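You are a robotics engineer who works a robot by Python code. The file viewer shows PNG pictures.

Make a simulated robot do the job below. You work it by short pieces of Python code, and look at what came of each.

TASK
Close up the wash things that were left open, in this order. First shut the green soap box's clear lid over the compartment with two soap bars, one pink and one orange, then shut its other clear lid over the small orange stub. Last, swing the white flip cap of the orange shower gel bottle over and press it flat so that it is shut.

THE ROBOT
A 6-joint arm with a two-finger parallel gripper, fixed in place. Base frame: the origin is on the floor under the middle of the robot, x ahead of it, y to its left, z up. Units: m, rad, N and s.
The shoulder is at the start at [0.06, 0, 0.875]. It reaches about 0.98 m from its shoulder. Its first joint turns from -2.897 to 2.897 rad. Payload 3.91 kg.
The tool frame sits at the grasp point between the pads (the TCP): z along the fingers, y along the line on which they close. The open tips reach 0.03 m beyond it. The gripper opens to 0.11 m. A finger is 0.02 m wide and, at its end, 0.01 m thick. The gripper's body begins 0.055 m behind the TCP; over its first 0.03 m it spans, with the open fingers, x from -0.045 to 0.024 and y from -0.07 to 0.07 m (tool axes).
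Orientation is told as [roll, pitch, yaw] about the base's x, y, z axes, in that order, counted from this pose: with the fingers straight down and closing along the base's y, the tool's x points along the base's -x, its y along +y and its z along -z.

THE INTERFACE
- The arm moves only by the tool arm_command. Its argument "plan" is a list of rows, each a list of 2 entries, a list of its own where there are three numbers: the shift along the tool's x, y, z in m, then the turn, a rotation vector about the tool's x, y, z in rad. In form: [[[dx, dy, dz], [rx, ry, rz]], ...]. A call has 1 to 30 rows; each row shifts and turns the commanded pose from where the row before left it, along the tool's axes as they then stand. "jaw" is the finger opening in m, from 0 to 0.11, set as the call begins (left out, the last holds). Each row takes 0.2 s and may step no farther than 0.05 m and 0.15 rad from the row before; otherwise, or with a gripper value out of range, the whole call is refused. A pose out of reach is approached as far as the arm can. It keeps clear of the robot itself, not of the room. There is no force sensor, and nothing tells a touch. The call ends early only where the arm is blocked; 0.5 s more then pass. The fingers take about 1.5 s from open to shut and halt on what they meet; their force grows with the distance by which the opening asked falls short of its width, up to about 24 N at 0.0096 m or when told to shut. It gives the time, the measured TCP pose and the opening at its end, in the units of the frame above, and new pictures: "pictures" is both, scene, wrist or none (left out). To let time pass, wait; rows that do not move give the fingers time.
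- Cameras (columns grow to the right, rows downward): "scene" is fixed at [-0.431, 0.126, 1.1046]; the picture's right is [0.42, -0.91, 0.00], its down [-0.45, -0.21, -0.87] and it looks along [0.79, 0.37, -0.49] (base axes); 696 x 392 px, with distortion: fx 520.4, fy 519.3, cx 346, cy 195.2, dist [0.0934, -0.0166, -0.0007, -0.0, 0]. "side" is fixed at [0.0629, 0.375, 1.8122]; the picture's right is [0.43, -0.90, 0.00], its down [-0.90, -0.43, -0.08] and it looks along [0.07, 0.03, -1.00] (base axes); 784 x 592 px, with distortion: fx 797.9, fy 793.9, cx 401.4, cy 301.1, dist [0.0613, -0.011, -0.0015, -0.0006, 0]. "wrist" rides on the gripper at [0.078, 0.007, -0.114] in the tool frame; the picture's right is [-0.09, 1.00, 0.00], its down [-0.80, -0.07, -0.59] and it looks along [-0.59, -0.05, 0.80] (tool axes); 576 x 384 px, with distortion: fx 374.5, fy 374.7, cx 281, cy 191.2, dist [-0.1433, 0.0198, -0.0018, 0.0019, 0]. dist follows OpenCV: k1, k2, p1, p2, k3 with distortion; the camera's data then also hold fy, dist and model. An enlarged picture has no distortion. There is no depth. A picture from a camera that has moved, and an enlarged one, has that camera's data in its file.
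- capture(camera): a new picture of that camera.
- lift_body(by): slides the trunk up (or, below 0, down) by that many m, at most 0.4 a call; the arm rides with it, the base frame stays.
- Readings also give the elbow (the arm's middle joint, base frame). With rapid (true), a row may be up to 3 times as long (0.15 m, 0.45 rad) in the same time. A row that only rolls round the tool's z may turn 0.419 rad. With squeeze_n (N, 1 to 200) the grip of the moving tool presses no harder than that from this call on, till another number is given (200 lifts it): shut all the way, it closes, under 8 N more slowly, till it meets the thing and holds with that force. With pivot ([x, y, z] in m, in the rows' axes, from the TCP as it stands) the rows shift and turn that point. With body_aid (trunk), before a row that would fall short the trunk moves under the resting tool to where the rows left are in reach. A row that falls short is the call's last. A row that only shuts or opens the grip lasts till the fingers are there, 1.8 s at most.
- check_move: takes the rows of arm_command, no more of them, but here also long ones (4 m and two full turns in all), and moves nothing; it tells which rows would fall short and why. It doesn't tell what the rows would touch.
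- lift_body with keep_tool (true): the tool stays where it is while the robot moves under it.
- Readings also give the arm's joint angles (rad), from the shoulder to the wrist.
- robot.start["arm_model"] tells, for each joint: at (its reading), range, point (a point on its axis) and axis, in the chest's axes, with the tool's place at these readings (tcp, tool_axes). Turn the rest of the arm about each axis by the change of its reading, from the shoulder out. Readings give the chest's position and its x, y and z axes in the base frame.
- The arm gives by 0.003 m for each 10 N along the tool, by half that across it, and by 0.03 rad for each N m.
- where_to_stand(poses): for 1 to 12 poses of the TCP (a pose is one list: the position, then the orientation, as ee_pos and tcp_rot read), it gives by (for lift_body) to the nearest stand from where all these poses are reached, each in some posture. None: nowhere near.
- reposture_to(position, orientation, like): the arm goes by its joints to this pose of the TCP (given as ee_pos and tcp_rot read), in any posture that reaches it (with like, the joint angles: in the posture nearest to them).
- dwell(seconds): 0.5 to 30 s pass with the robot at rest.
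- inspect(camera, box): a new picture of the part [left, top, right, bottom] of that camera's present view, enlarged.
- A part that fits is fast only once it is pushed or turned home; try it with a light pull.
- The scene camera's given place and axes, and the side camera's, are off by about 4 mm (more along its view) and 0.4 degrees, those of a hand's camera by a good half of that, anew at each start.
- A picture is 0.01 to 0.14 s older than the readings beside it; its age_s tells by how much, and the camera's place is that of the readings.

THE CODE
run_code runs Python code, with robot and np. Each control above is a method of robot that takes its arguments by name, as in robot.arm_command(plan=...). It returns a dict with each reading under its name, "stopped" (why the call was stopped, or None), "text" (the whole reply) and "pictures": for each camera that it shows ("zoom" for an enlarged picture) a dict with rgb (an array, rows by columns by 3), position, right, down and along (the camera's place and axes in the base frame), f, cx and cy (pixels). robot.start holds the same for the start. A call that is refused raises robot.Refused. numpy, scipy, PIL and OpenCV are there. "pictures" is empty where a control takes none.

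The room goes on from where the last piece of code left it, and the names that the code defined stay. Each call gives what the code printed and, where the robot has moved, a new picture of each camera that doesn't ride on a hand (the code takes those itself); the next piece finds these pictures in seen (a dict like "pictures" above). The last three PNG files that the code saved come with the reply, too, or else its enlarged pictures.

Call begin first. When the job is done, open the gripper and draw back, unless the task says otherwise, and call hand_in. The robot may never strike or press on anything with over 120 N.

Request:
begin()

```text
The code runs in /workdir/runs/start0.
clock: 0.0
ee_pos: [0.4261, 0.3664, 0.7886]
tcp_rot: [0.0, 0.001, 0.0]
grip_width: 0.1102
joint angles: [-0.784, 0.48, 0.0, 1.826, 0.0, 0.838, 0.784]
elbow: [0.2135, 0.1541, 1.2123]
trunk travel left (down, up): [-0.3, 0.31]
chest position: [0.0003, -0.0005, 0.8756]
chest axes: [[1.0, 0.0003, -0.0001], [-0.0003, 1.0, -0.0001], [0.0001, 0.0001, 1.0]]
at 0 s; pictures: scene, side
```

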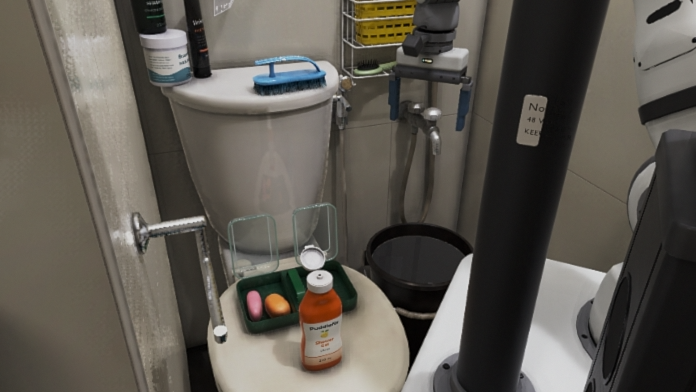

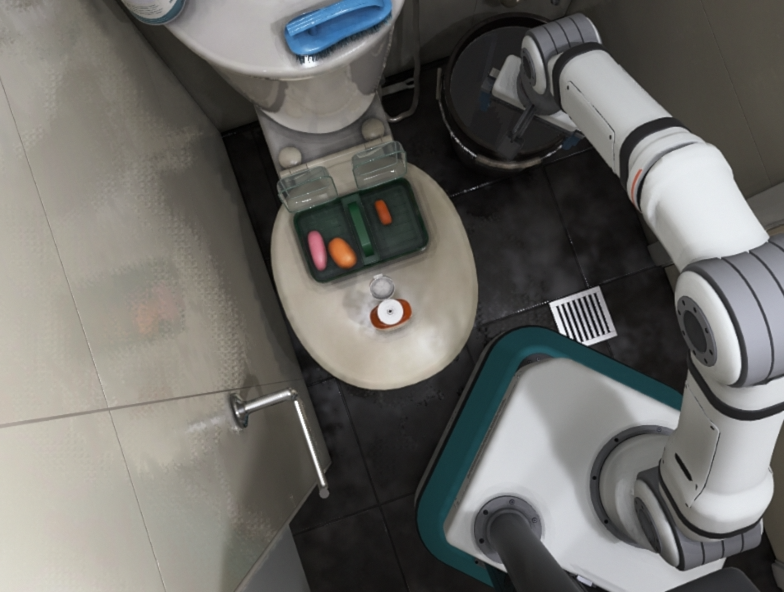

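```python
import json
print({k:v for k,v in robot.start.items() if k not in('pictures',)})
for k,p in robot.start['pictures'].items():
    print(k,{a:b for a,b in p.items() if a!='rgb'})
r1=robot.inspect(camera='scene',box=[210,190,390,385])
r2=robot.inspect(camera='side',box=[260,130,460,340])
r3=robot.capture(camera='wrist')
from PIL import Image
def save(r,name,key=None):
    ps=r['pictures']; 
    p=ps[key] if key else list(ps.values())[0]
    Image.fromarray(p['rgb']).save(name); return p
z1=save(r1,'a.png');z2=save(r2,'b.png');w0=save(r3,'c.png')
for p in (z1,z2,w0): print({a:b for a,b in p.items() if a!='rgb'},p['rgb'].shape)
```

```text
{'stopped': None, 'text': 'clock: 0.0\nee_pos: [0.4261, 0.3664, 0.7886]\ntcp_rot: [0.0, 0.001, 0.0]\ngrip_width: 0.1102\njoint angles: [-0.784, 0.48, 0.0, 1.826, 0.0, 0.838, 0.784]\nelbow: [0.2135, 0.1541, 1.2123]\ntrunk travel left (down, up): [-0.3, 0.31]\nchest position: [0.0003, -0.0005, 0.8756]\nchest axes: [[1.0, 0.0003, -0.0001], [-0.0003, 1.0, -0.0001], [0.0001, 0.0001, 1.0]]', 'clock': 0.0, 'ee_pos': [0.4261, 0.3664, 0.7886], 'tcp_rot': [0.0, 0.001, 0.0], 'grip_width': 0.1102, 'joint angles': [-0.784, 0.48, 0.0, 1.826, 0.0, 0.838, 0.784], 'elbow': [0.2135, 0.1541, 1.2123], 'trunk travel left (down, up)': [-0.3, 0.31], 'chest position': [0.0003, -0.0005, 0.8756], 'chest axes': [[1.0, 0.0003, -0.0001], [-0.0003, 1.0, -0.0001], [0.0001, 0.0001, 1.0]], 'arm_model': {'at': [-0.78435, 0.47944, 0.0, 1.82492, 0.0, 0.83723, 0.78383], 'range': [[-2.86234, 2.86234], [-1.46608, 2.05949], [0.0, 0.0], [0.03491, 2.56563], [-2.86234, 2.86234], [-2.00713, 2.00713], [-3.00197, 3.00197]], 'point': [[0.0599, -0.0001, -0.1598], [0.0599, -0.0001, 0.0002], [0.0991, 0.039, 0.1066], [0.2142, 0.1539, 0.3376], [0.2944, 0.2339, 0.2865], [0.4267, 0.366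, 0.118], [0.4267, 0.366, 0.048]], 'axis': [[0.0001, 0.0001, -1.0], [-0.7063, 0.7079, 0.0], [0.0, 0.0, 0.0], [-0.7063, 0.7079, 0.0], [0.5259, 0.5247, -0.6694], [-0.7063, 0.7079, 0.0], [0.0001, 0.0001, -1.0]], 'slides': [False, False, False, False, False, False, False], 'tcp': [0.4267, 0.366, -0.087], 'tool_axes': [[-1.0, -0.0005, -0.0001], [-0.0005, 1.0, 0.0001], [0.0001, 0.0001, -1.0]]}}
scene {'position': array([-0.431 ,  0.126 ,  1.1046]), 'right': array([ 0.4209, -0.9071,  0.    ]), 'down': array([-0.4455, -0.2067, -0.8711]), 'along': array([ 0.7901,  0.3667, -0.4911]), 'f': 520.4, 'cx': 346.0, 'cy': 195.2, 'fy': 519.3, 'dist': array([ 0.0934, -0.0166, -0.0007, -0.    ,  0.    ]), 'model': 'radial', 'age_s': 0.047}
wrist {'position': array([0.3494, 0.3724, 0.9008]), 'right': array([ 8.800e-02,  9.961e-01, -7.000e-04]), 'down': array([ 0.8016, -0.0704,  0.5937]), 'along': array([ 0.5914, -0.0529, -0.8046]), 'f': 374.5, 'cx': 281.0, 'cy': 191.2, 'fy': 374.7, 'dist': array([-0.1433,  0.0198, -0.0018,  0.0019,  0.    ]), 'model': 'radial', 'age_s': 0.033}
side {'position': array([0.0629, 0.375 , 1.8122]), 'right': array([ 0.4342, -0.9008,  0.    ]), 'down': array([-0.8981, -0.4328, -0.0777]), 'along': array([ 0.07  ,  0.0337, -0.997 ]), 'f': 797.9, 'cx': 401.4, 'cy': 301.1, 'fy': 793.9, 'dist': array([ 0.0613, -0.011 , -0.0015, -0.0006,  0.    ]), 'model': 'radial', 'age_s': 0.049}
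{'position': array([-0.431 ,  0.126 ,  1.1046]), 'right': array([ 0.4209, -0.9071,  0.    ]), 'down': array([-0.4455, -0.2067, -0.8711]), 'along': array([ 0.7901,  0.3667, -0.4911]), 'f': 1049.2, 'cx': 439.8, 'cy': 10.4, 'age_s': 0.047} (390, 696, 3)
{'position': array([0.0629, 0.375 , 1.8122]), 'right': array([ 0.4342, -0.9008,  0.    ]), 'down': array([-0.8981, -0.4328, -0.0777]), 'along': array([ 0.07  ,  0.0337, -0.997 ]), 'f': 2242.6, 'cx': 507.8, 'cy': 481.3, 'age_s': 0.049} (591, 784, 3)
{'position': array([0.3494, 0.3724, 0.9008]), 'right': array([ 8.800e-02,  9.961e-01, -7.000e-04]), 'down': array([ 0.8016, -0.0704,  0.5937]), 'along': array([ 0.5914, -0.0529, -0.8046]), 'f': 374.5, 'cx': 281.0, 'cy': 191.2, 'fy': 374.7, 'dist': array([-0.1433,  0.0198, -0.0018,  0.0019,  0.    ]), 'model': 'radial', 'age_s': 0.033} (384, 576, 3)
at 0 s; pictures: a.png, b.png, c.png
```

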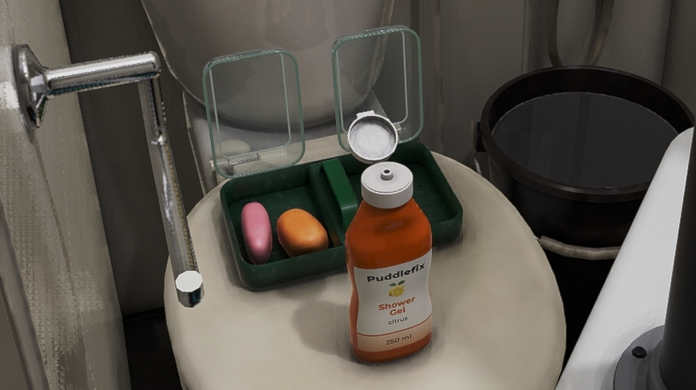

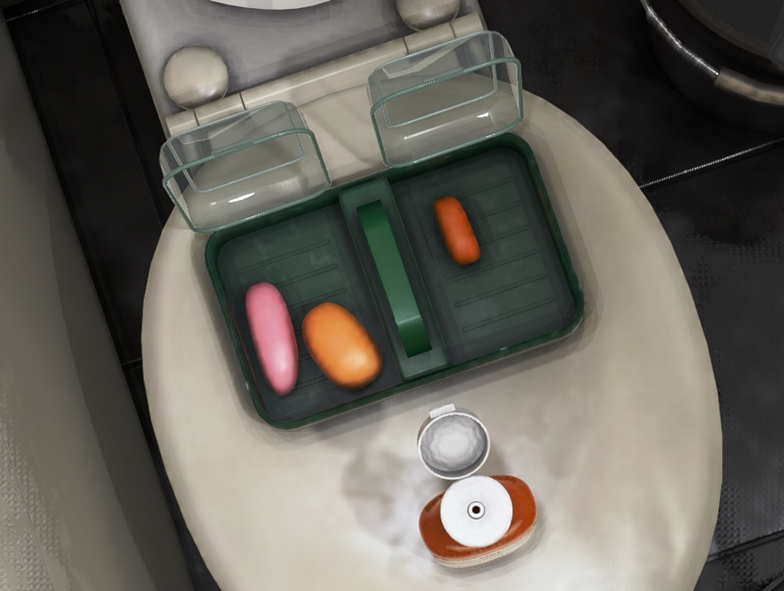

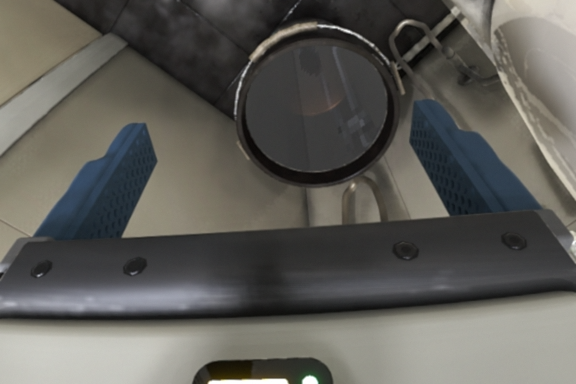

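```python
r1=robot.inspect(camera='scene',box=[220,195,365,340])
r2=robot.inspect(camera='side',box=[270,135,440,290])
r3=robot.inspect(camera='scene',box=[280,235,360,310])
z1=save(r1,'a.png');z2=save(r2,'b.png');z3=save(r3,'c.png')
for p in (z1,z2,z3): print({a:b for a,b in p.items() if a!='rgb'},p['rgb'].shape)
```

```text
{'position': array([-0.431 ,  0.126 ,  1.1046]), 'right': array([ 0.4209, -0.9071,  0.    ]), 'down': array([-0.4455, -0.2067, -0.8711]), 'along': array([ 0.7901,  0.3667, -0.4911]), 'f': 1404.2, 'cx': 491.3, 'cy': 0.3, 'age_s': 0.047} (390, 696, 3)
{'position': array([0.0629, 0.375 , 1.8122]), 'right': array([ 0.4342, -0.9008,  0.    ]), 'down': array([-0.8981, -0.4328, -0.0777]), 'along': array([ 0.07  ,  0.0337, -0.997 ]), 'f': 3037.9, 'cx': 568.1, 'cy': 633.3, 'age_s': 0.049} (591, 784, 3)
{'position': array([-0.431 ,  0.126 ,  1.1046]), 'right': array([ 0.4209, -0.9071,  0.    ]), 'down': array([-0.4455, -0.2067, -0.8711]), 'along': array([ 0.7901,  0.3667, -0.4911]), 'f': 2711.4, 'cx': 483.1, 'cy': -207.5, 'age_s': 0.047} (390, 696, 3)
at 0 s; pictures: a.png, b.png, c.png
```

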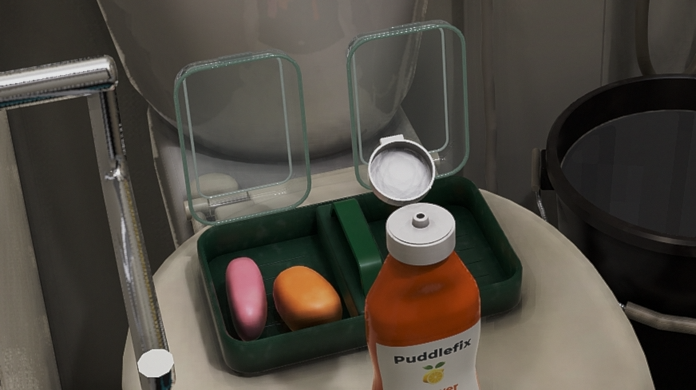

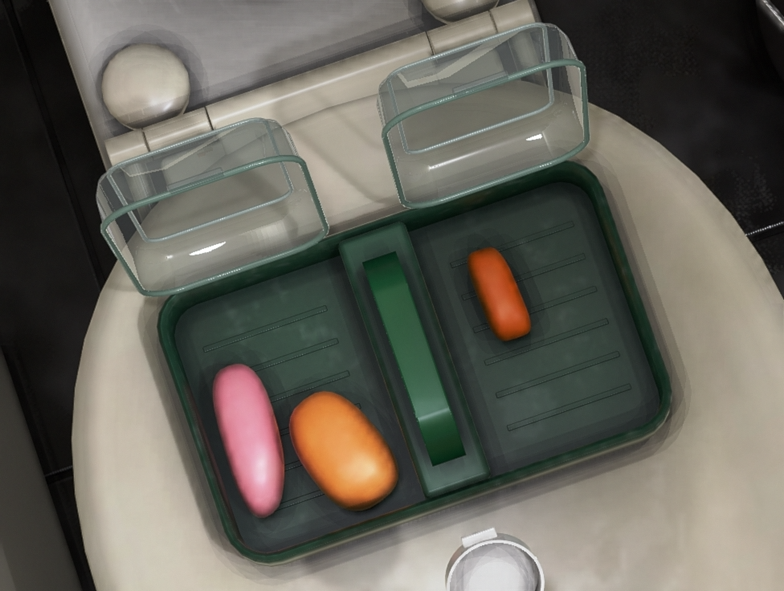

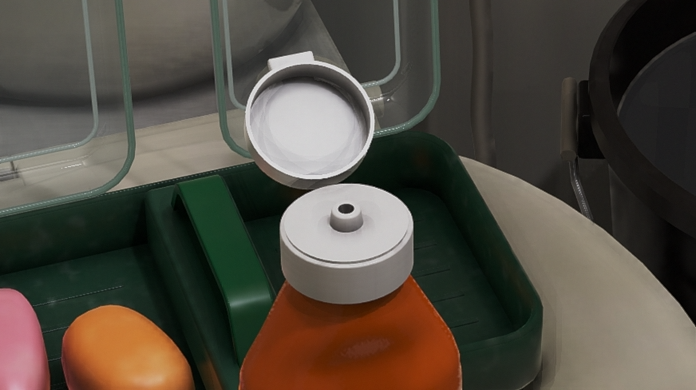

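```python
import cv2
def ray(p,u,v):
    fy=p.get('fy',p['f'])
    if p.get('dist') is not None:
        K=np.array([[p['f'],0,p['cx']],[0,fy,p['cy']],[0,0,1.]])
        x,y=cv2.undistortPoints(np.array([[[u,v]]],float),K,np.array(p['dist'],float))[0,0]
    else:
        x,y=(u-p['cx'])/p['f'],(v-p['cy'])/fy
    d=p['along']+x*p['right']+y*p['down']
    return np.array(p['position'],float),d/np.linalg.norm(d)
def tri(*obs):
    A=np.zeros((3,3));b=np.zeros(3);rs=[]
    for p,u,v in obs:
        o,d=ray(p,u,v);M=np.eye(3)-np.outer(d,d);A+=M;b+=M@o;rs.append((o,M))
    X=np.linalg.solve(A,b)
    return X,[float(np.round(np.linalg.norm(M@(X-o)),4)) for o,M in rs]
def onz(p,u,v,z):
    o,d=ray(p,u,v);return o+d*(z-o[2])/d[2]
def proj(p,X):
    X=np.atleast_2d(X)-p['position']
    c=np.stack([X@p['right'],X@p['down'],X@p['along']],1)
    K=np.array([[p['f'],0,p['cx']],[0,p.get('fy',p['f']),p['cy']],[0,0,1.]])
    dist=np.array(p['dist'],float) if p.get('dist') is not None else np.zeros(5)
    return cv2.projectPoints(c,np.zeros(3),np.zeros(3),K,dist)[0][:,0]
np.set_printoptions(precision=4,suppress=True)
S1,T1,S2=z1,z2,z3
Tb=dict(T1);Tb.update(f=2242.6,cx=507.8,cy=481.3)
print('nozzle',tri((S2,346,208),(Tb,476,510)))
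print('cap tab',tri((S2,290,56),(T1,478,533)))
print('pink',tri((S1,246,295),(T1,248,440)))
print('orange',tri((S1,306,293),(T1,344,450)))
print('handle front',tri((S2,250,293),(T1,434,415)))
print('handle back',tri((S2,199,180),(T1,380,258)))
print('lid1 top mid rim',tri((S1,238,61),(T1,200,180)))
print('lid2 top mid rim',tri((S1,406,29),(T1,483,84)))
print('lid1 bottom mid rim',tri((S1,252,215),(T1,238,268)))
print('box FL',tri((S1,236,345),(T1,252,556)))
print('box BR',tri((S1,468,181),(T1,592,165)))
print('box BL',tri((S1,200,237),(T1,162,305)))
print('box FR',tri((S1,520,273),(T1,667,422)))
sc=robot.start['pictures']['scene'];sd=robot.start['pictures']['side']
print('bar end',tri((sc,220,332),(sd,323,490)))
print('bar corner',tri((sc,201,222),(sd,294,395)))
print('bar wall',tri((sc,140,232),(sd,240,410)))
print('brush',tri((sc,290,75),(sd,338,22)))
```

```text
nozzle (array([0.1251, 0.4261, 0.6096]), [0.002, 0.002])
cap tab (array([0.1654, 0.4658, 0.6263]), [0.002, 0.002])
pink (array([0.1734, 0.5908, 0.4519]), [0.002, 0.002])
orange (array([0.1872, 0.5497, 0.4579]), [0.0028, 0.0028])
handle front (array([0.2178, 0.5171, 0.4755]), [0.0013, 0.0013])
handle back (array([0.2717, 0.57  , 0.471 ]), [0.0009, 0.0009])
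lid1 top mid rim (array([0.2501, 0.6346, 0.587 ]), [0.002, 0.002])
lid2 top mid rim (array([0.3361, 0.5476, 0.5885]), [0.0021, 0.0021])
lid1 bottom mid rim (array([0.2405, 0.6284, 0.4611]), [0.0026, 0.0026])
box FL (array([0.1263, 0.566 , 0.4559]), [0.0028, 0.0028])
box BR (array([0.3537, 0.5065, 0.4536]), [0.0031, 0.0031])
box BL (array([0.2109, 0.6537, 0.4537]), [0.0032, 0.0032])
box FR (array([0.2616, 0.4235, 0.4633]), [0.0018, 0.0018])
bar end (array([-0.1351,  0.397 ,  0.7351]), [0.002, 0.002])
bar corner (array([-0.0373,  0.4855,  0.7826]), [0.0057, 0.0057])
bar wall (array([-0.0823,  0.5364,  0.7819]), [0.0025, 0.0025])
brush (array([0.4218, 0.6392, 0.8122]), [0.0011, 0.0011])
at 0 s; pictures: none, as the robot has not moved
```

```python
r1=robot.inspect(camera='scene',box=[360,0,500,150])
r2=robot.inspect(camera='side',box=[460,0,640,170])
r3=robot.inspect(camera='side',box=[130,0,430,200])
g1=save(r1,'a.png');g2=save(r2,'b.png');g3=save(r3,'c.png')
for p in (g1,g2,g3): print({a:b for a,b in p.items() if a in('f','cx','cy')},p['rgb'].shape)
U=np.array([1,1,0])/2**.5;V=np.array([-1,1,0])/2**.5;Z=np.array([0,0,1.])
B=np.stack([U,V,Z],1)
def uv(X): return np.array(X)@B
def xy(q): return B@np.array(q,float)
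for px in [(200,32),(240,65),(280,78),(320,77),(360,62),(395,25)]:
    print(px,uv(onz(sd,*px,0.79)))
print(robot.check_move(plan=[[[0,0,-0.1],[0,0,0]]])['text'])
```

```text
{'f': 1368.3, 'cx': 129.0, 'cy': 507.5} (390, 696, 3)
{'f': 2795.6, 'cx': -125.1, 'cy': 1049.2} (591, 784, 3)
{'f': 2102.0, 'cx': 708.6, 'cy': 795.5} (591, 784, 3)
(200, 32) [0.8052 0.3256 0.79  ]
(240, 65) [0.747  0.2906 0.79  ]
(280, 78) [0.7138 0.247  0.79  ]
(320, 77) [0.6981 0.1973 0.79  ]
(360, 62) [0.6999 0.1415 0.79  ]
(395, 25) [0.7315 0.082  0.79  ]
every row is in reach
at 0 s; pictures: scene, side, a.png, b.png, c.png
```

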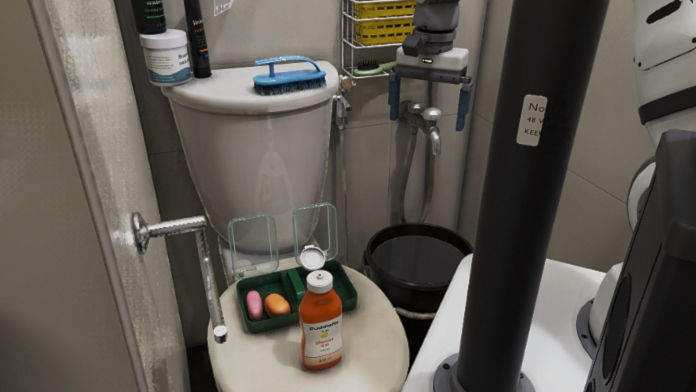

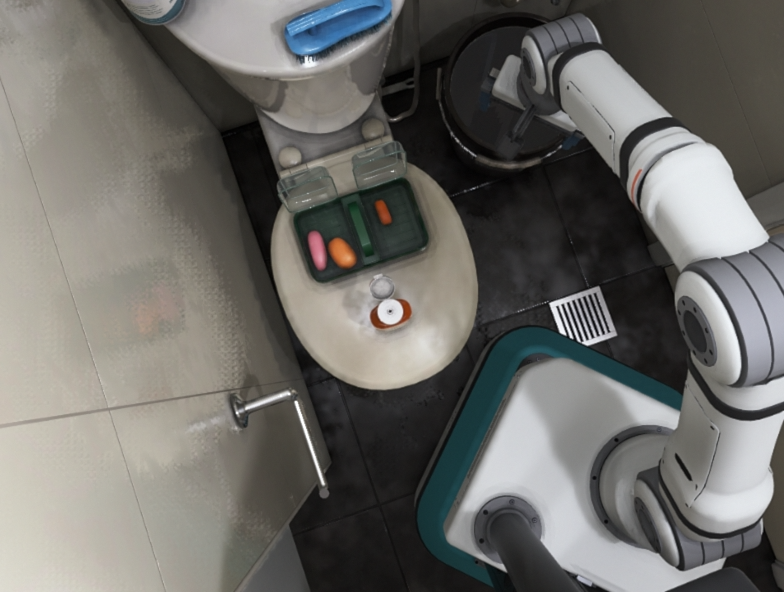

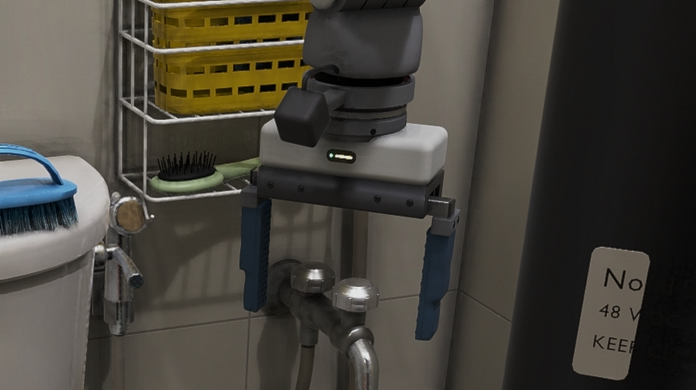

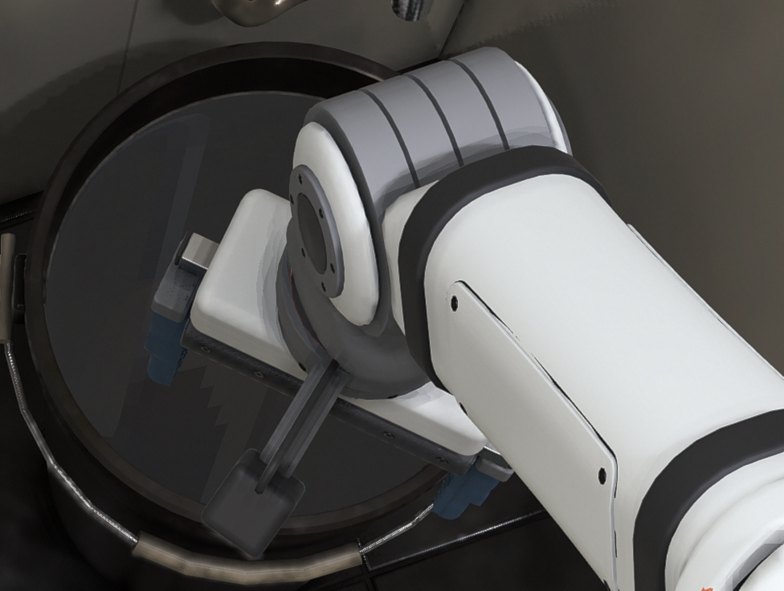

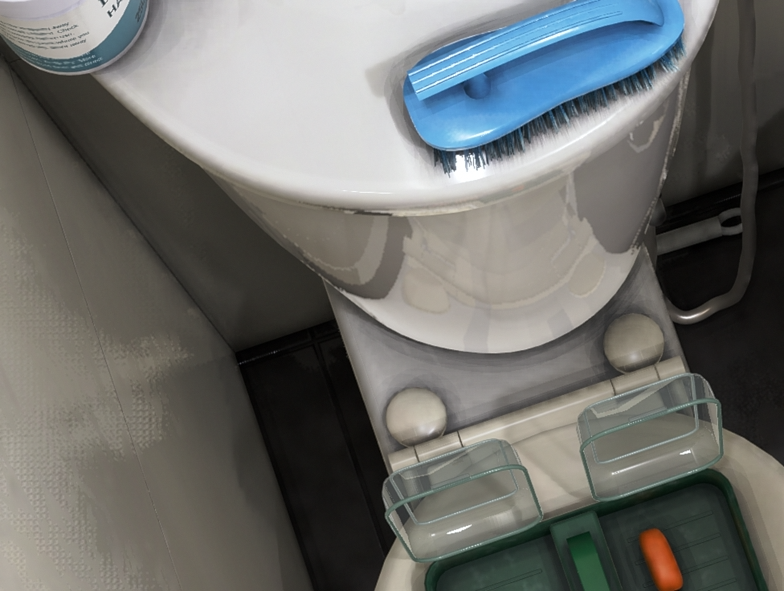

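```python
from scipy.spatial.transform import Rotation as Rot
R0=np.diag([-1.,1,-1])
def Rrpy(rpy): return Rot.from_euler('xyz',rpy).as_matrix()@R0
def Rt(tilt=0,yaw=45,roll=0):
    # tilt>0: fingers point toward +u (wrist toward the front)
    return Rot.from_euler('z',yaw,degrees=True).as_matrix()@Rot.from_euler('y',-tilt,degrees=True).as_matrix()@Rot.from_euler('x',roll,degrees=True).as_matrix()@R0
cmd={'p':np.array(robot.start['ee_pos']),'R':Rrpy(robot.start['tcp_rot'])}
def rows_for(wps,step=0.03,astep=0.1):
    p,R=cmd['p'].copy(),cmd['R'].copy();rows=[];poses=[]
    for (p1,R1) in wps:
        p1=np.array(p1,float)
        rv=Rot.from_matrix(R.T@R1).as_rotvec()
        n=max(1,int(np.ceil(max(np.linalg.norm(p1-p)/step,np.linalg.norm(rv)/astep)-1e-9)))
        dp=(p1-p)/n;dR=Rot.from_rotvec(rv/n).as_matrix()
        for i in range(n):
            rows.append([(R.T@dp).tolist(),(rv/n).tolist()])
            p=p+dp;R=R@dR;poses.append((p.copy(),R.copy()))
    return rows,poses
last={}
def go(wps,step=0.03,astep=0.1,check=True,quiet=False,**kw):
    global last
    rows,poses=rows_for(wps,step,astep)
    for i in range(0,len(rows),30):
        ch=rows[i:i+30]
        if check:
            t=robot.check_move(plan=ch)['text']
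            if 'every row is in reach' not in t:
                print('CHECK',t);return None
        r=robot.arm_command(plan=ch,**kw)
        cmd['p'],cmd['R']=poses[i+len(ch)-1]
        last=r
        if r['stopped']:
            print('STOPPED',r['text']);cmd['p']=np.array(r['ee_pos']);cmd['R']=Rrpy(r['tcp_rot']);return r
    if not quiet: rep(r)
    return r
def rep(r):
    e=np.array(r['ee_pos'])-cmd['p'];er=Rot.from_matrix(Rrpy(r['tcp_rot'])@cmd['R'].T).as_rotvec()
    print('t',r['clock'],'uvz',uv(r['ee_pos']),'err',uv(e),'rot err',uv(er),'grip',r['grip_width'],'q',r['joint angles'],'chest z',r['chest position'][2])
def wrist(name=None):
    p=robot.capture(camera='wrist')['pictures']['wrist']
    if name: Image.fromarray(p['rgb']).save(name)
    return p
def zoom(cam,box,name=None):
    p=robot.inspect(camera=cam,box=box)['pictures']['zoom']
    if name: Image.fromarray(p['rgb']).save(name)
    return p
r=go([(xy([0.50,0.05,0.80]),Rt(0,25)),(xy([0.46,0.21,0.79]),Rt(0,45))])
w1=wrist('a.png')
```

```text
t 2.7 uvz [0.4616 0.2093 0.7885] err [ 0.0016 -0.0007 -0.0015] rot err [-0.004  -0.004  -0.0064] grip 0.1102 q [-1.328, 0.419, 0.0, 1.923, -0.005, 0.798, 0.552] chest z 0.8757
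at 3 s; pictures: scene, side, a.png
```

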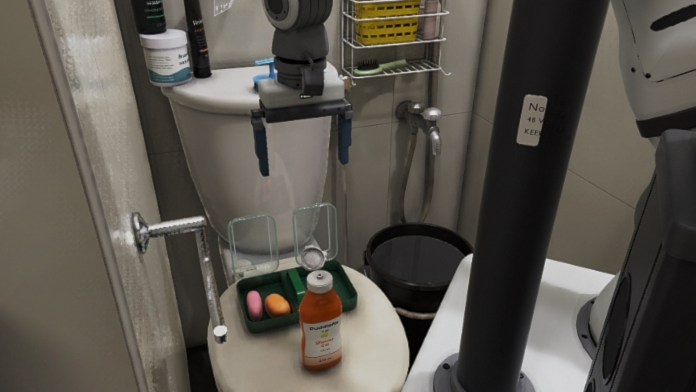

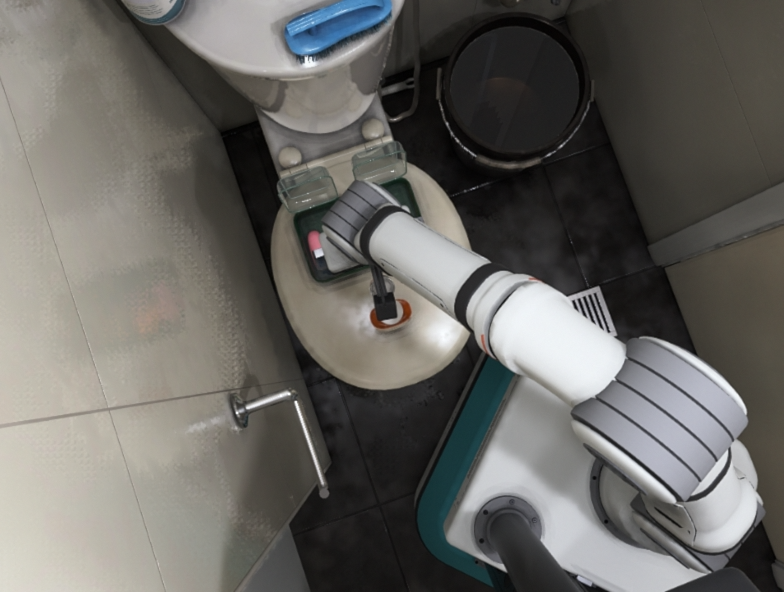

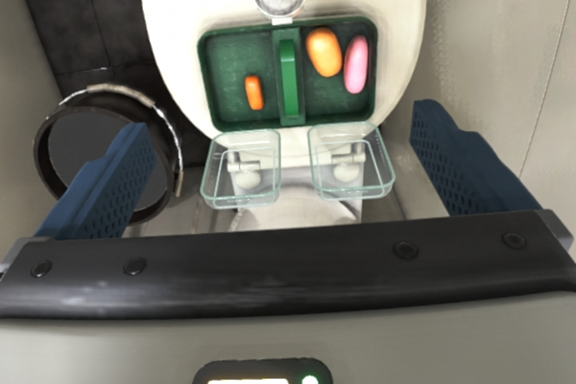

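```python
A1=zoom('wrist',[170,0,420,215],'a.png')
r=go([(xy([0.37,0.21,0.74]),Rt(0,45))])
w2=wrist('b.png')
A2=zoom('wrist',[190,0,400,200],'c.png')
```

```text
t 3.9 uvz [0.371  0.2092 0.7388] err [ 0.001  -0.0008 -0.0012] rot err [-0.001  -0.004   0.0046] grip 0.1102 q [-1.443, 0.372, 0.0, 2.197, -0.009, 0.571, 0.663] chest z 0.8757
at 4 s; pictures: scene, side, a.png, b.png, c.png
```

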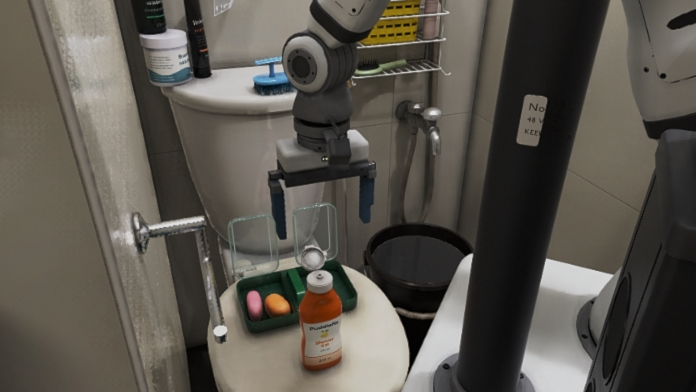

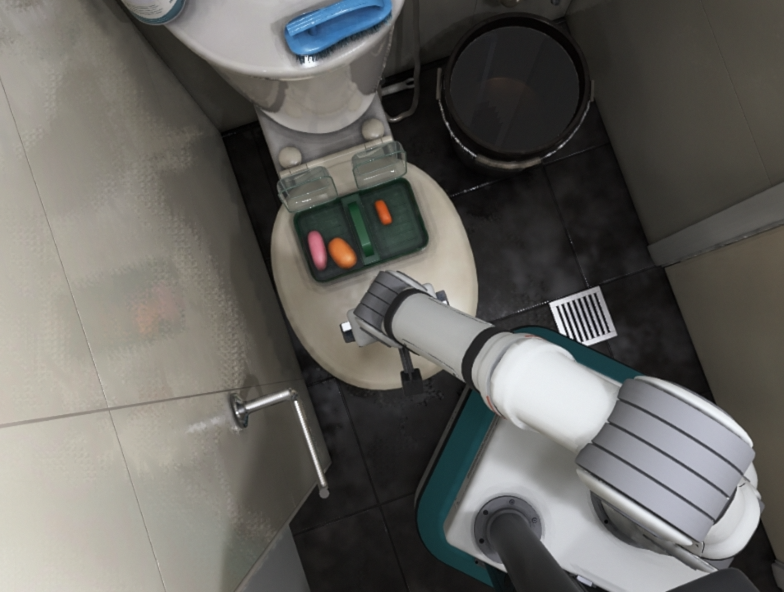

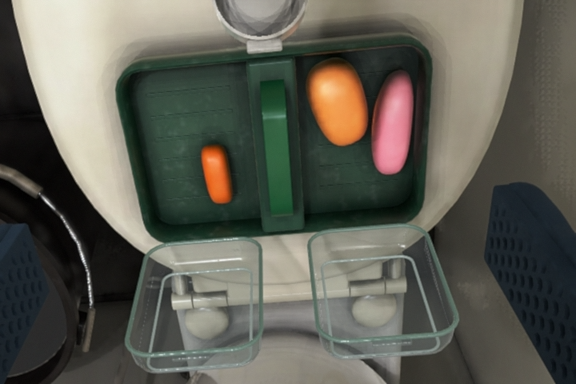

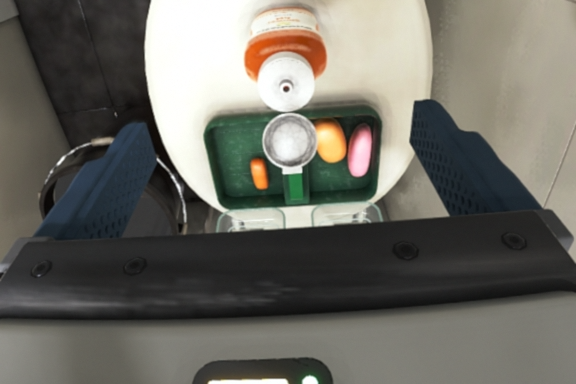

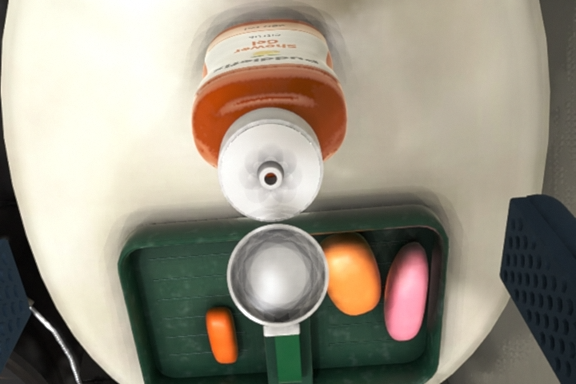

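```python
r=go([(xy([0.42,0.12,0.76]),Rt(0,90)),(xy([0.42,0.11,0.75]),Rt(25,135)),(xy([0.42,0.11,0.68]),Rt(35,135))])
w3=wrist('a.png')
A3=zoom('wrist',[190,60,400,220],'b.png')
```

```text
t 8.4 uvz [0.4207 0.1092 0.6798] err [ 0.0007 -0.0008 -0.0002] rot err [-0.0009 -0.0049  0.0014] grip 0.1102 q [-0.874, 0.559, 0.0, 2.313, 1.288, 0.637, -2.688] chest z 0.8757
at 8 s; pictures: scene, side, a.png, b.png
```

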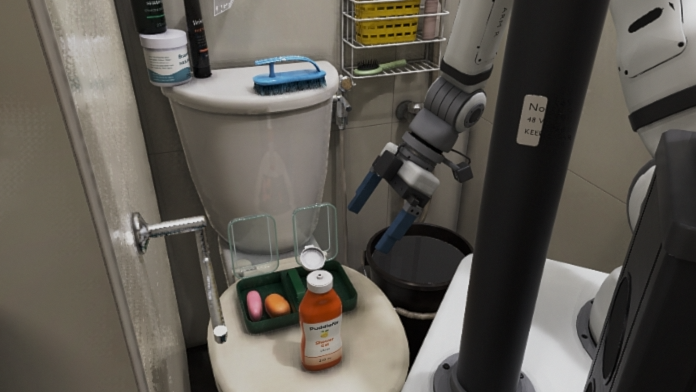

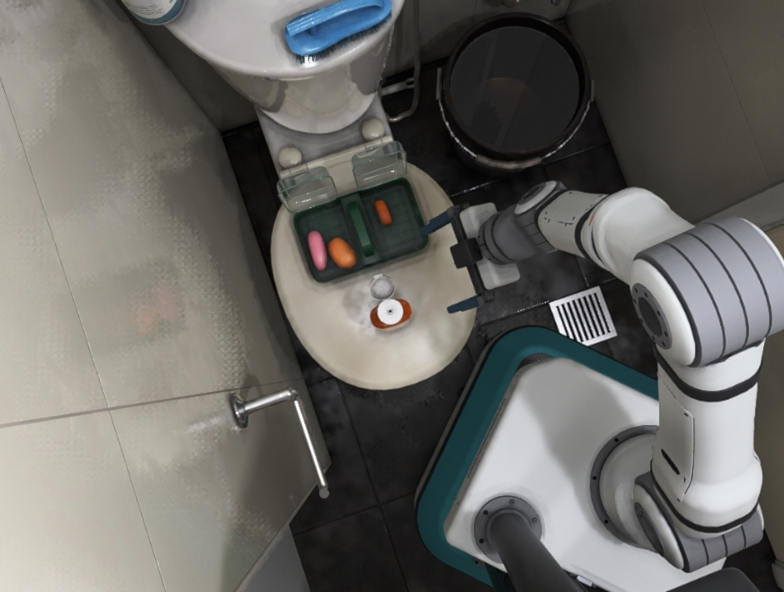

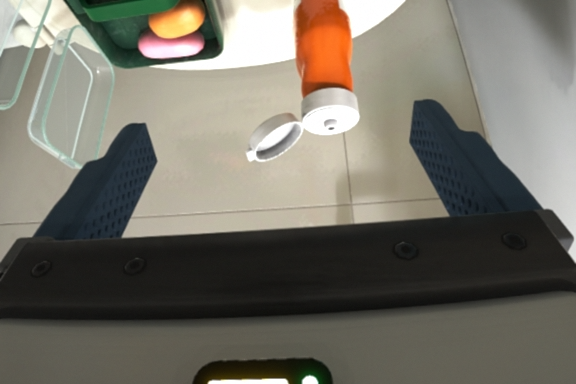

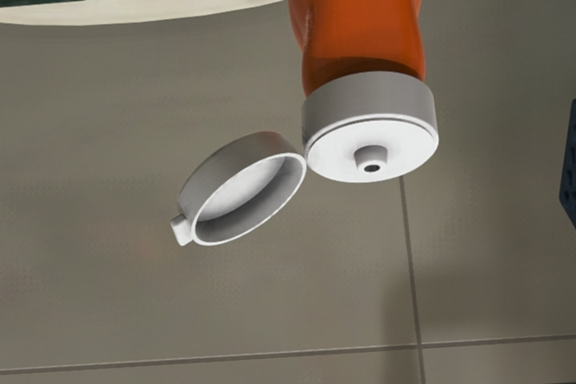

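```python
r=go([(xy([0.50,0.04,0.68]),Rt(25,135)),(xy([0.60,0.0,0.66]),Rt(25,135))])
w4=wrist('a.png')
A4=zoom('wrist',[150,0,450,220],'b.png')
```

```text
t 10.4 uvz [0.6032 0.0005 0.6581] err [ 0.0032  0.0005 -0.0019] rot err [-0.0003  0.0009  0.0052] grip 0.1102 q [-0.707, 0.81, 0.0, 1.707, 0.646, 0.773, -2.157] chest z 0.8757
at 10 s; pictures: scene, side, a.png, b.png
```

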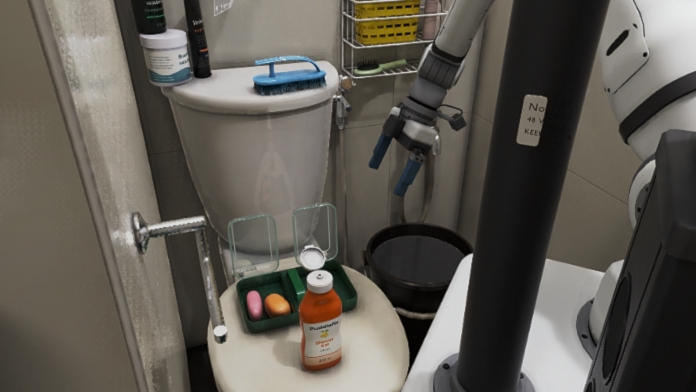

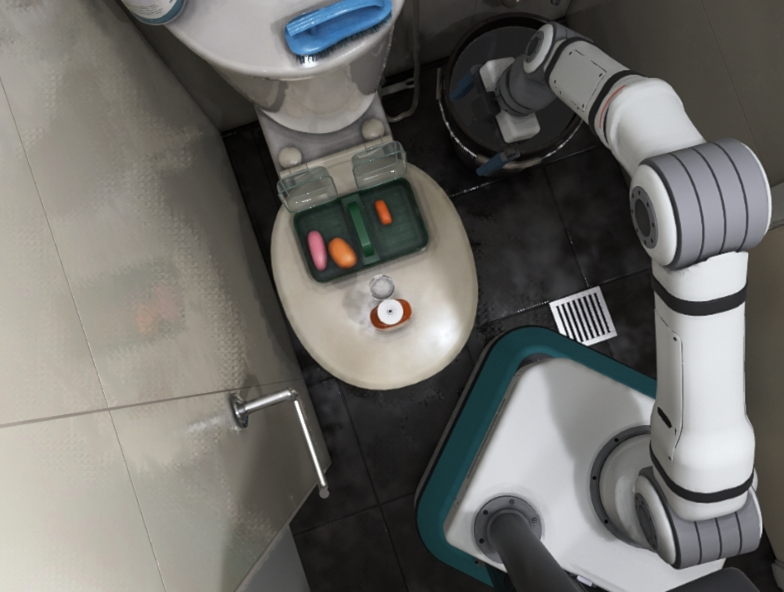

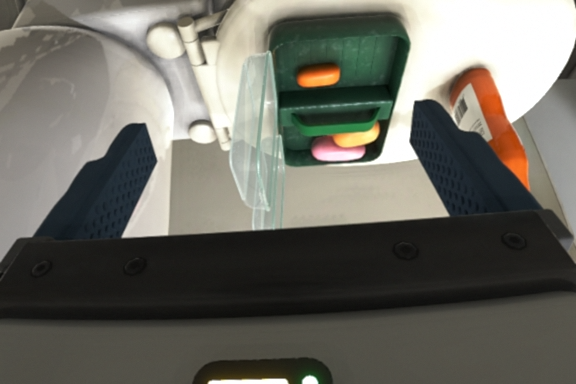

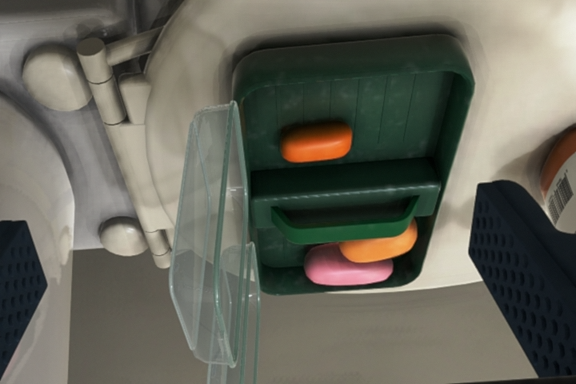

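```python
def T(name,*obs):
    X,e=tri(*obs);print(name,uv(X),e);return uv(X)
T('nozzle',(A2,270,178),(A3,372,168))
T('nozzle+',(A2,270,178),(A3,372,168),(S2,346,208),(Tb,476,510))
T('tab',(A1,265,51),(A2,282,334),(A3,181,244))
T('stub',(A1,216,174),(A2,222,334),(A4,316,143))
T('handle front top',(A1,273,95),(A4,400,236))
T('handle back top',(A1,279,205),(A4,290,236))
for z in (0.455,0.46,0.465):
    print(z,[uv(onz(A1,*px,z))[:2] for px in [(260,50),(260,234),(130,150),(428,130)]],[uv(onz(A4,*px,z))[:2] for px in [(350,60),(450,170),(245,170),(330,293)]])
print(uv(A1['position']),uv(A4['position']))
def overlay(p,lines,name,scale=2):
    im=cv2.resize(p['rgb'],None,fx=scale,fy=scale,interpolation=cv2.INTER_CUBIC).copy()
    for L,c in lines:
        q=(proj(p,np.array(L)@B.T)+0.5)*scale-0.5
        cv2.polylines(im,[np.round(q*16).astype(np.int32)],False,c,1,cv2.LINE_AA,4)
    Image.fromarray(im).save(name)
def rrect(a0,a1,b0,b1,r):
    P=[]
    for (ca,cb,t0) in [(a1-r,b1-r,0),(a0+r,b1-r,90),(a0+r,b0+r,180),(a1-r,b0+r,270)]:
        for t in np.radians(np.linspace(t0,t0+90,6)): P.append((ca+r*np.cos(t),cb+r*np.sin(t)))
    P.append(P[0]);return np.array(P)
def lidlines(hu,hz,v0,v1,th,L=0.128,D=0.02):
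    th=np.radians(th);e=np.array([-np.cos(th),0,np.sin(th)]);n=np.array([np.sin(th),0,np.cos(th)])
    out=[]
    for d,c in((0,(255,0,0)),(D,(0,0,255))):
        out.append(([np.array([hu,b,hz])+a*e+d*n for a,b in rrect(0,L,v0,v1,0.016)],c))
    return out
hu,hz=0.617,0.46
lines=lidlines(hu,hz,0.225,0.32,96)+lidlines(hu,hz,0.10,0.195,96)+[([(a,b,hz) for a,b in rrect(hu-0.13,hu,0.10,0.32,0.016)],(255,255,0))]
overlay(A1,lines,'a.png');overlay(A4,lines,'b.png');overlay(w3,lines,'c.png')
```

```text
nozzle [0.3886 0.2115 0.6076] [0.0016, 0.0016]
nozzle+ [0.3893 0.2122 0.6082] [0.0027, 0.0008, 0.003, 0.0012]
tab [0.4443 0.2114 0.6273] [0.0019, 0.001, 0.0029]
stub [0.5672 0.1636 0.4391] [0.0019, 0.0006, 0.0023]
handle front top [0.5086 0.2142 0.4758] [0.0075, 0.0075]
handle back top [0.5847 0.2106 0.4728] [0.0047, 0.0047]
0.455 [array([0.478 , 0.2049]), array([0.6108, 0.1921]), array([0.5358, 0.1055]), array([0.541 , 0.3176])] [array([0.5539, 0.0945]), array([0.4851, 0.182 ]), array([0.6147, 0.1675]), array([0.5565, 0.3187])]
0.46 [array([0.477, 0.205]), array([0.6082, 0.1924]), array([0.5341, 0.1067]), array([0.5392, 0.3165])] [array([0.5547, 0.0906]), array([0.4871, 0.1765]), array([0.6143, 0.1623]), array([0.5572, 0.3107])]
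0.465 [array([0.4759, 0.2051]), array([0.6057, 0.1926]), array([0.5324, 0.108 ]), array([0.5375, 0.3154])] [array([0.5555, 0.0867]), array([0.4892, 0.1711]), array([0.614 , 0.1571]), array([0.558 , 0.3027])]
[0.3837 0.2169 0.903 ] [ 0.5975 -0.1194  0.7295]
at 10 s; pictures: a.png, b.png, c.png
```

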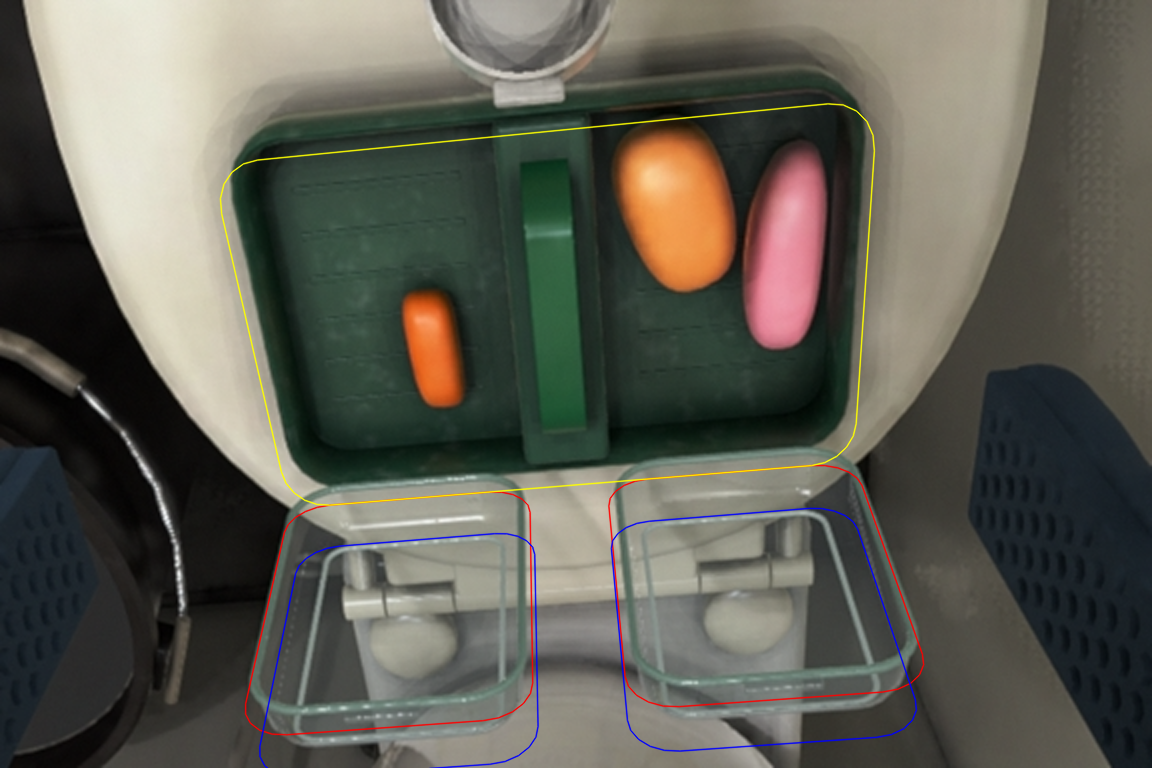

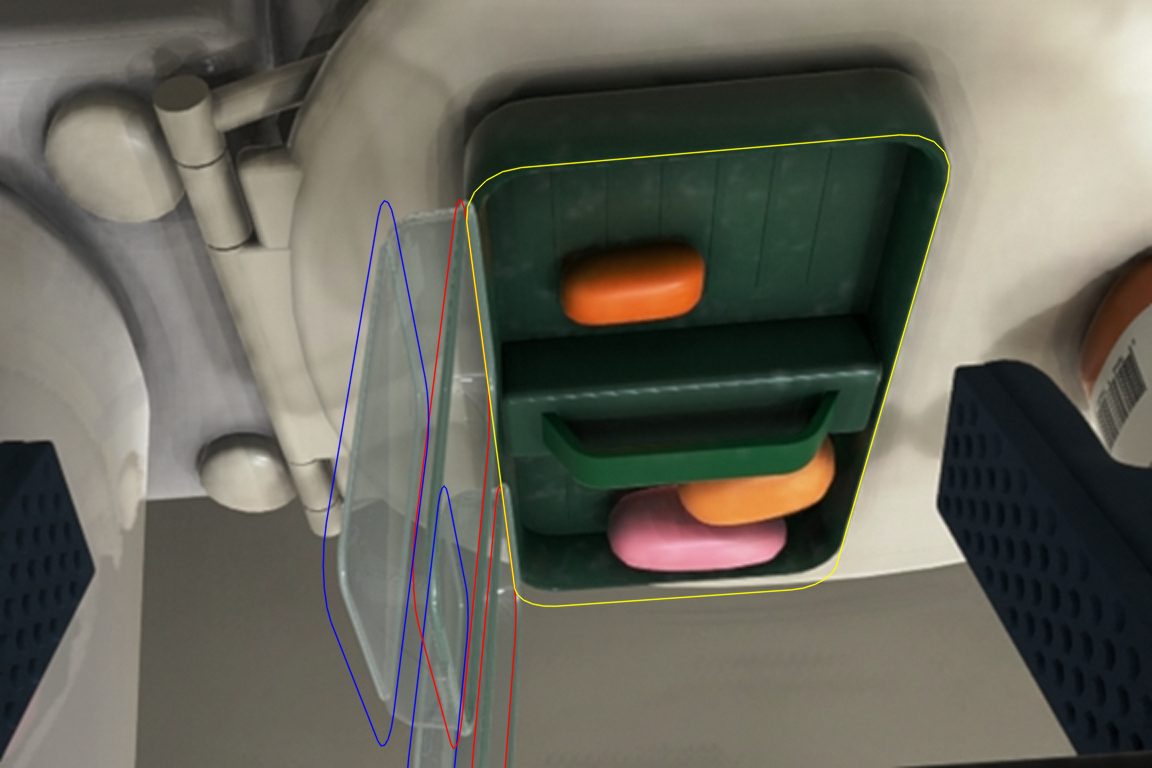

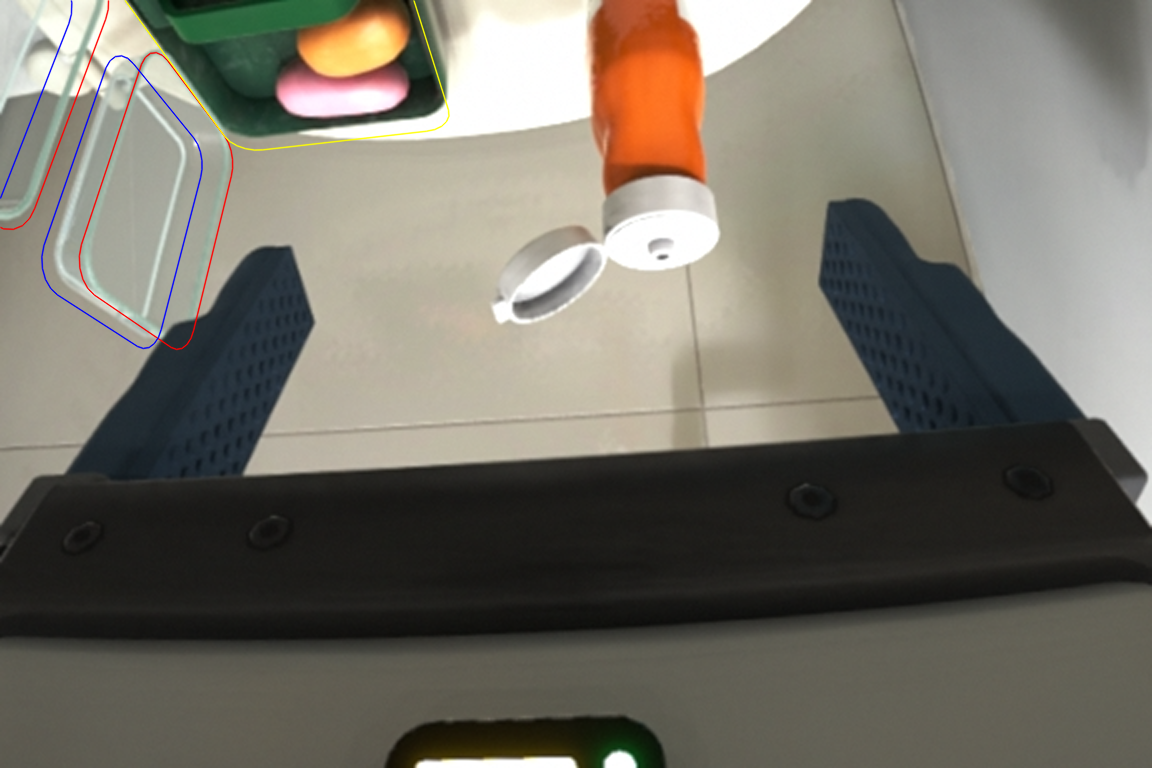

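```python
def tip(u,v,z,tilt,yaw=45):
    R=Rt(tilt,yaw);return (xy([u,v,z])-0.03*R[:,2],R)
def tipnow(r=None):
    r=r or last
    return uv(np.array(r['ee_pos'])+0.03*Rrpy(r['tcp_rot'])[:,2])
# tank silhouette from the side view
for px in [(172,100),(165,75),(170,150),(168,200),(166,228)]:
    o,d=ray(w4,*px);o=uv(o);d=uv(d);print(px,o+d*(0.19-o[1])/d[1])
r=go([(xy([0.54,0.03,0.72]),Rt(10,110)),(xy([0.54,0.15,0.72]),Rt(10,60)),tip(0.58,0.271,0.66,20)],jaw=0.0)
r=go([tip(0.665,0.271,0.615,20)],step=0.015)
print(tipnow())
w5=wrist('a.png')
zoom('scene',[170,80,380,300],'b.png');
```

```text
(172, 100) [0.7353 0.19   0.4322]
(165, 75) [0.7496 0.19   0.3898]
(170, 150) [0.729  0.19   0.5026]
(168, 200) [0.7244 0.19   0.5619]
(166, 228) [0.7232 0.19   0.5913]
t 14.8 uvz [0.5695 0.2715 0.6879] err [-0.0002  0.0005 -0.0003] rot err [-0.     -0.0009 -0.0004] grip 0.0 q [-1.388, 0.733, 0.0, 1.74, -0.497, 0.422, 1.033] chest z 0.8757
t 16.6 uvz [0.6545 0.2673 0.6426] err [-0.0002 -0.0037 -0.0006] rot err [-0.      0.0001  0.0016] grip 0.0 q [-1.307, 0.939, 0.0, 1.454, -0.384, 0.471, 0.841] chest z 0.8757
[0.6648 0.2673 0.6144]
at 17 s; pictures: scene, side, a.png, b.png
```

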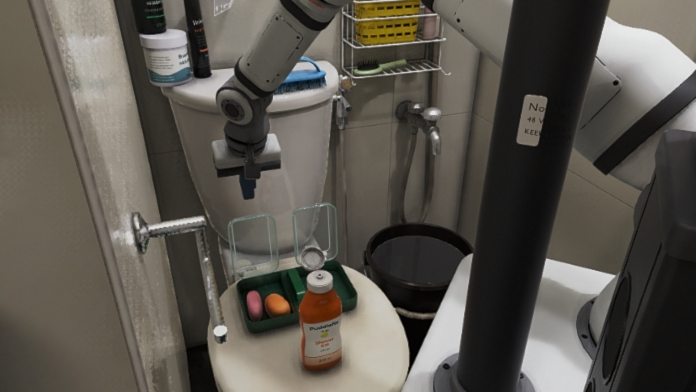

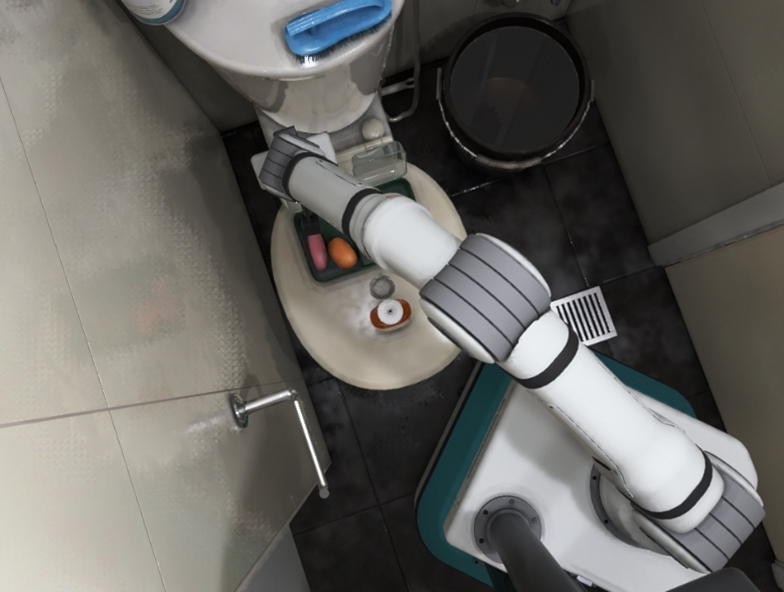

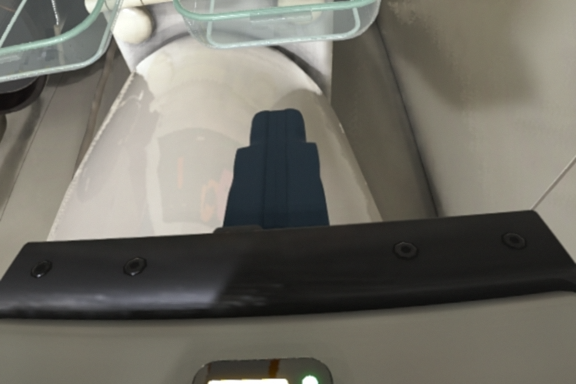

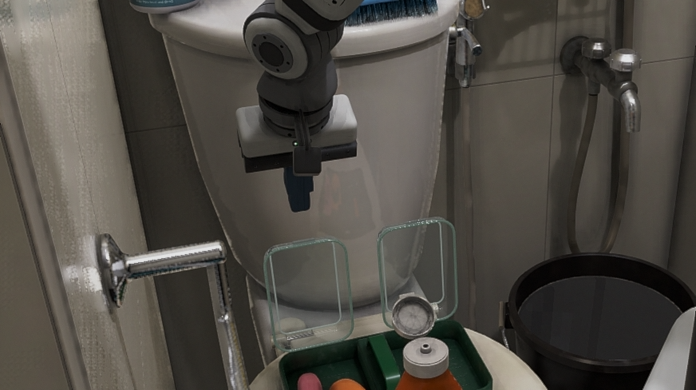

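```python
hu,hz=0.615,0.454
Lg,Dp=0.130,0.018
def fingerlines(r=None):
    r=r or last
    R=Rrpy(r['tcp_rot']);p=np.array(r['ee_pos'])
    return [([uv(p+R@np.array(q)) for q in [(0.01,-0.01,0.0),(0.01,-0.01,0.03),(0.01,0.01,0.03),(0.01,0.01,0.0)]],(0,255,0))]
overlay(w5,lidlines(hu,hz,0.225,0.317,95,Lg,Dp)+lidlines(hu,hz,0.102,0.194,95,Lg,Dp)+fingerlines(),'a.png')
r=go([tip(0.672,0.271,0.585,20),tip(0.672,0.271,0.558,20)],step=0.01)
print(tipnow())
w6=wrist()
overlay(w6,lidlines(hu,hz,0.225,0.317,95,Lg,Dp)+lidlines(hu,hz,0.102,0.194,95,Lg,Dp)+fingerlines(),'b.png')
```

```text
t 18.5 uvz [0.663  0.27   0.5847] err [ 0.0012 -0.001  -0.0015] rot err [ 0.     -0.0019  0.0006] grip 0.0 q [-1.302, 1.056, 0.0, 1.396, -0.431, 0.417, 0.887] chest z 0.8757
[0.6733 0.27   0.5565]
at 18 s; pictures: scene, side, a.png, b.png
```

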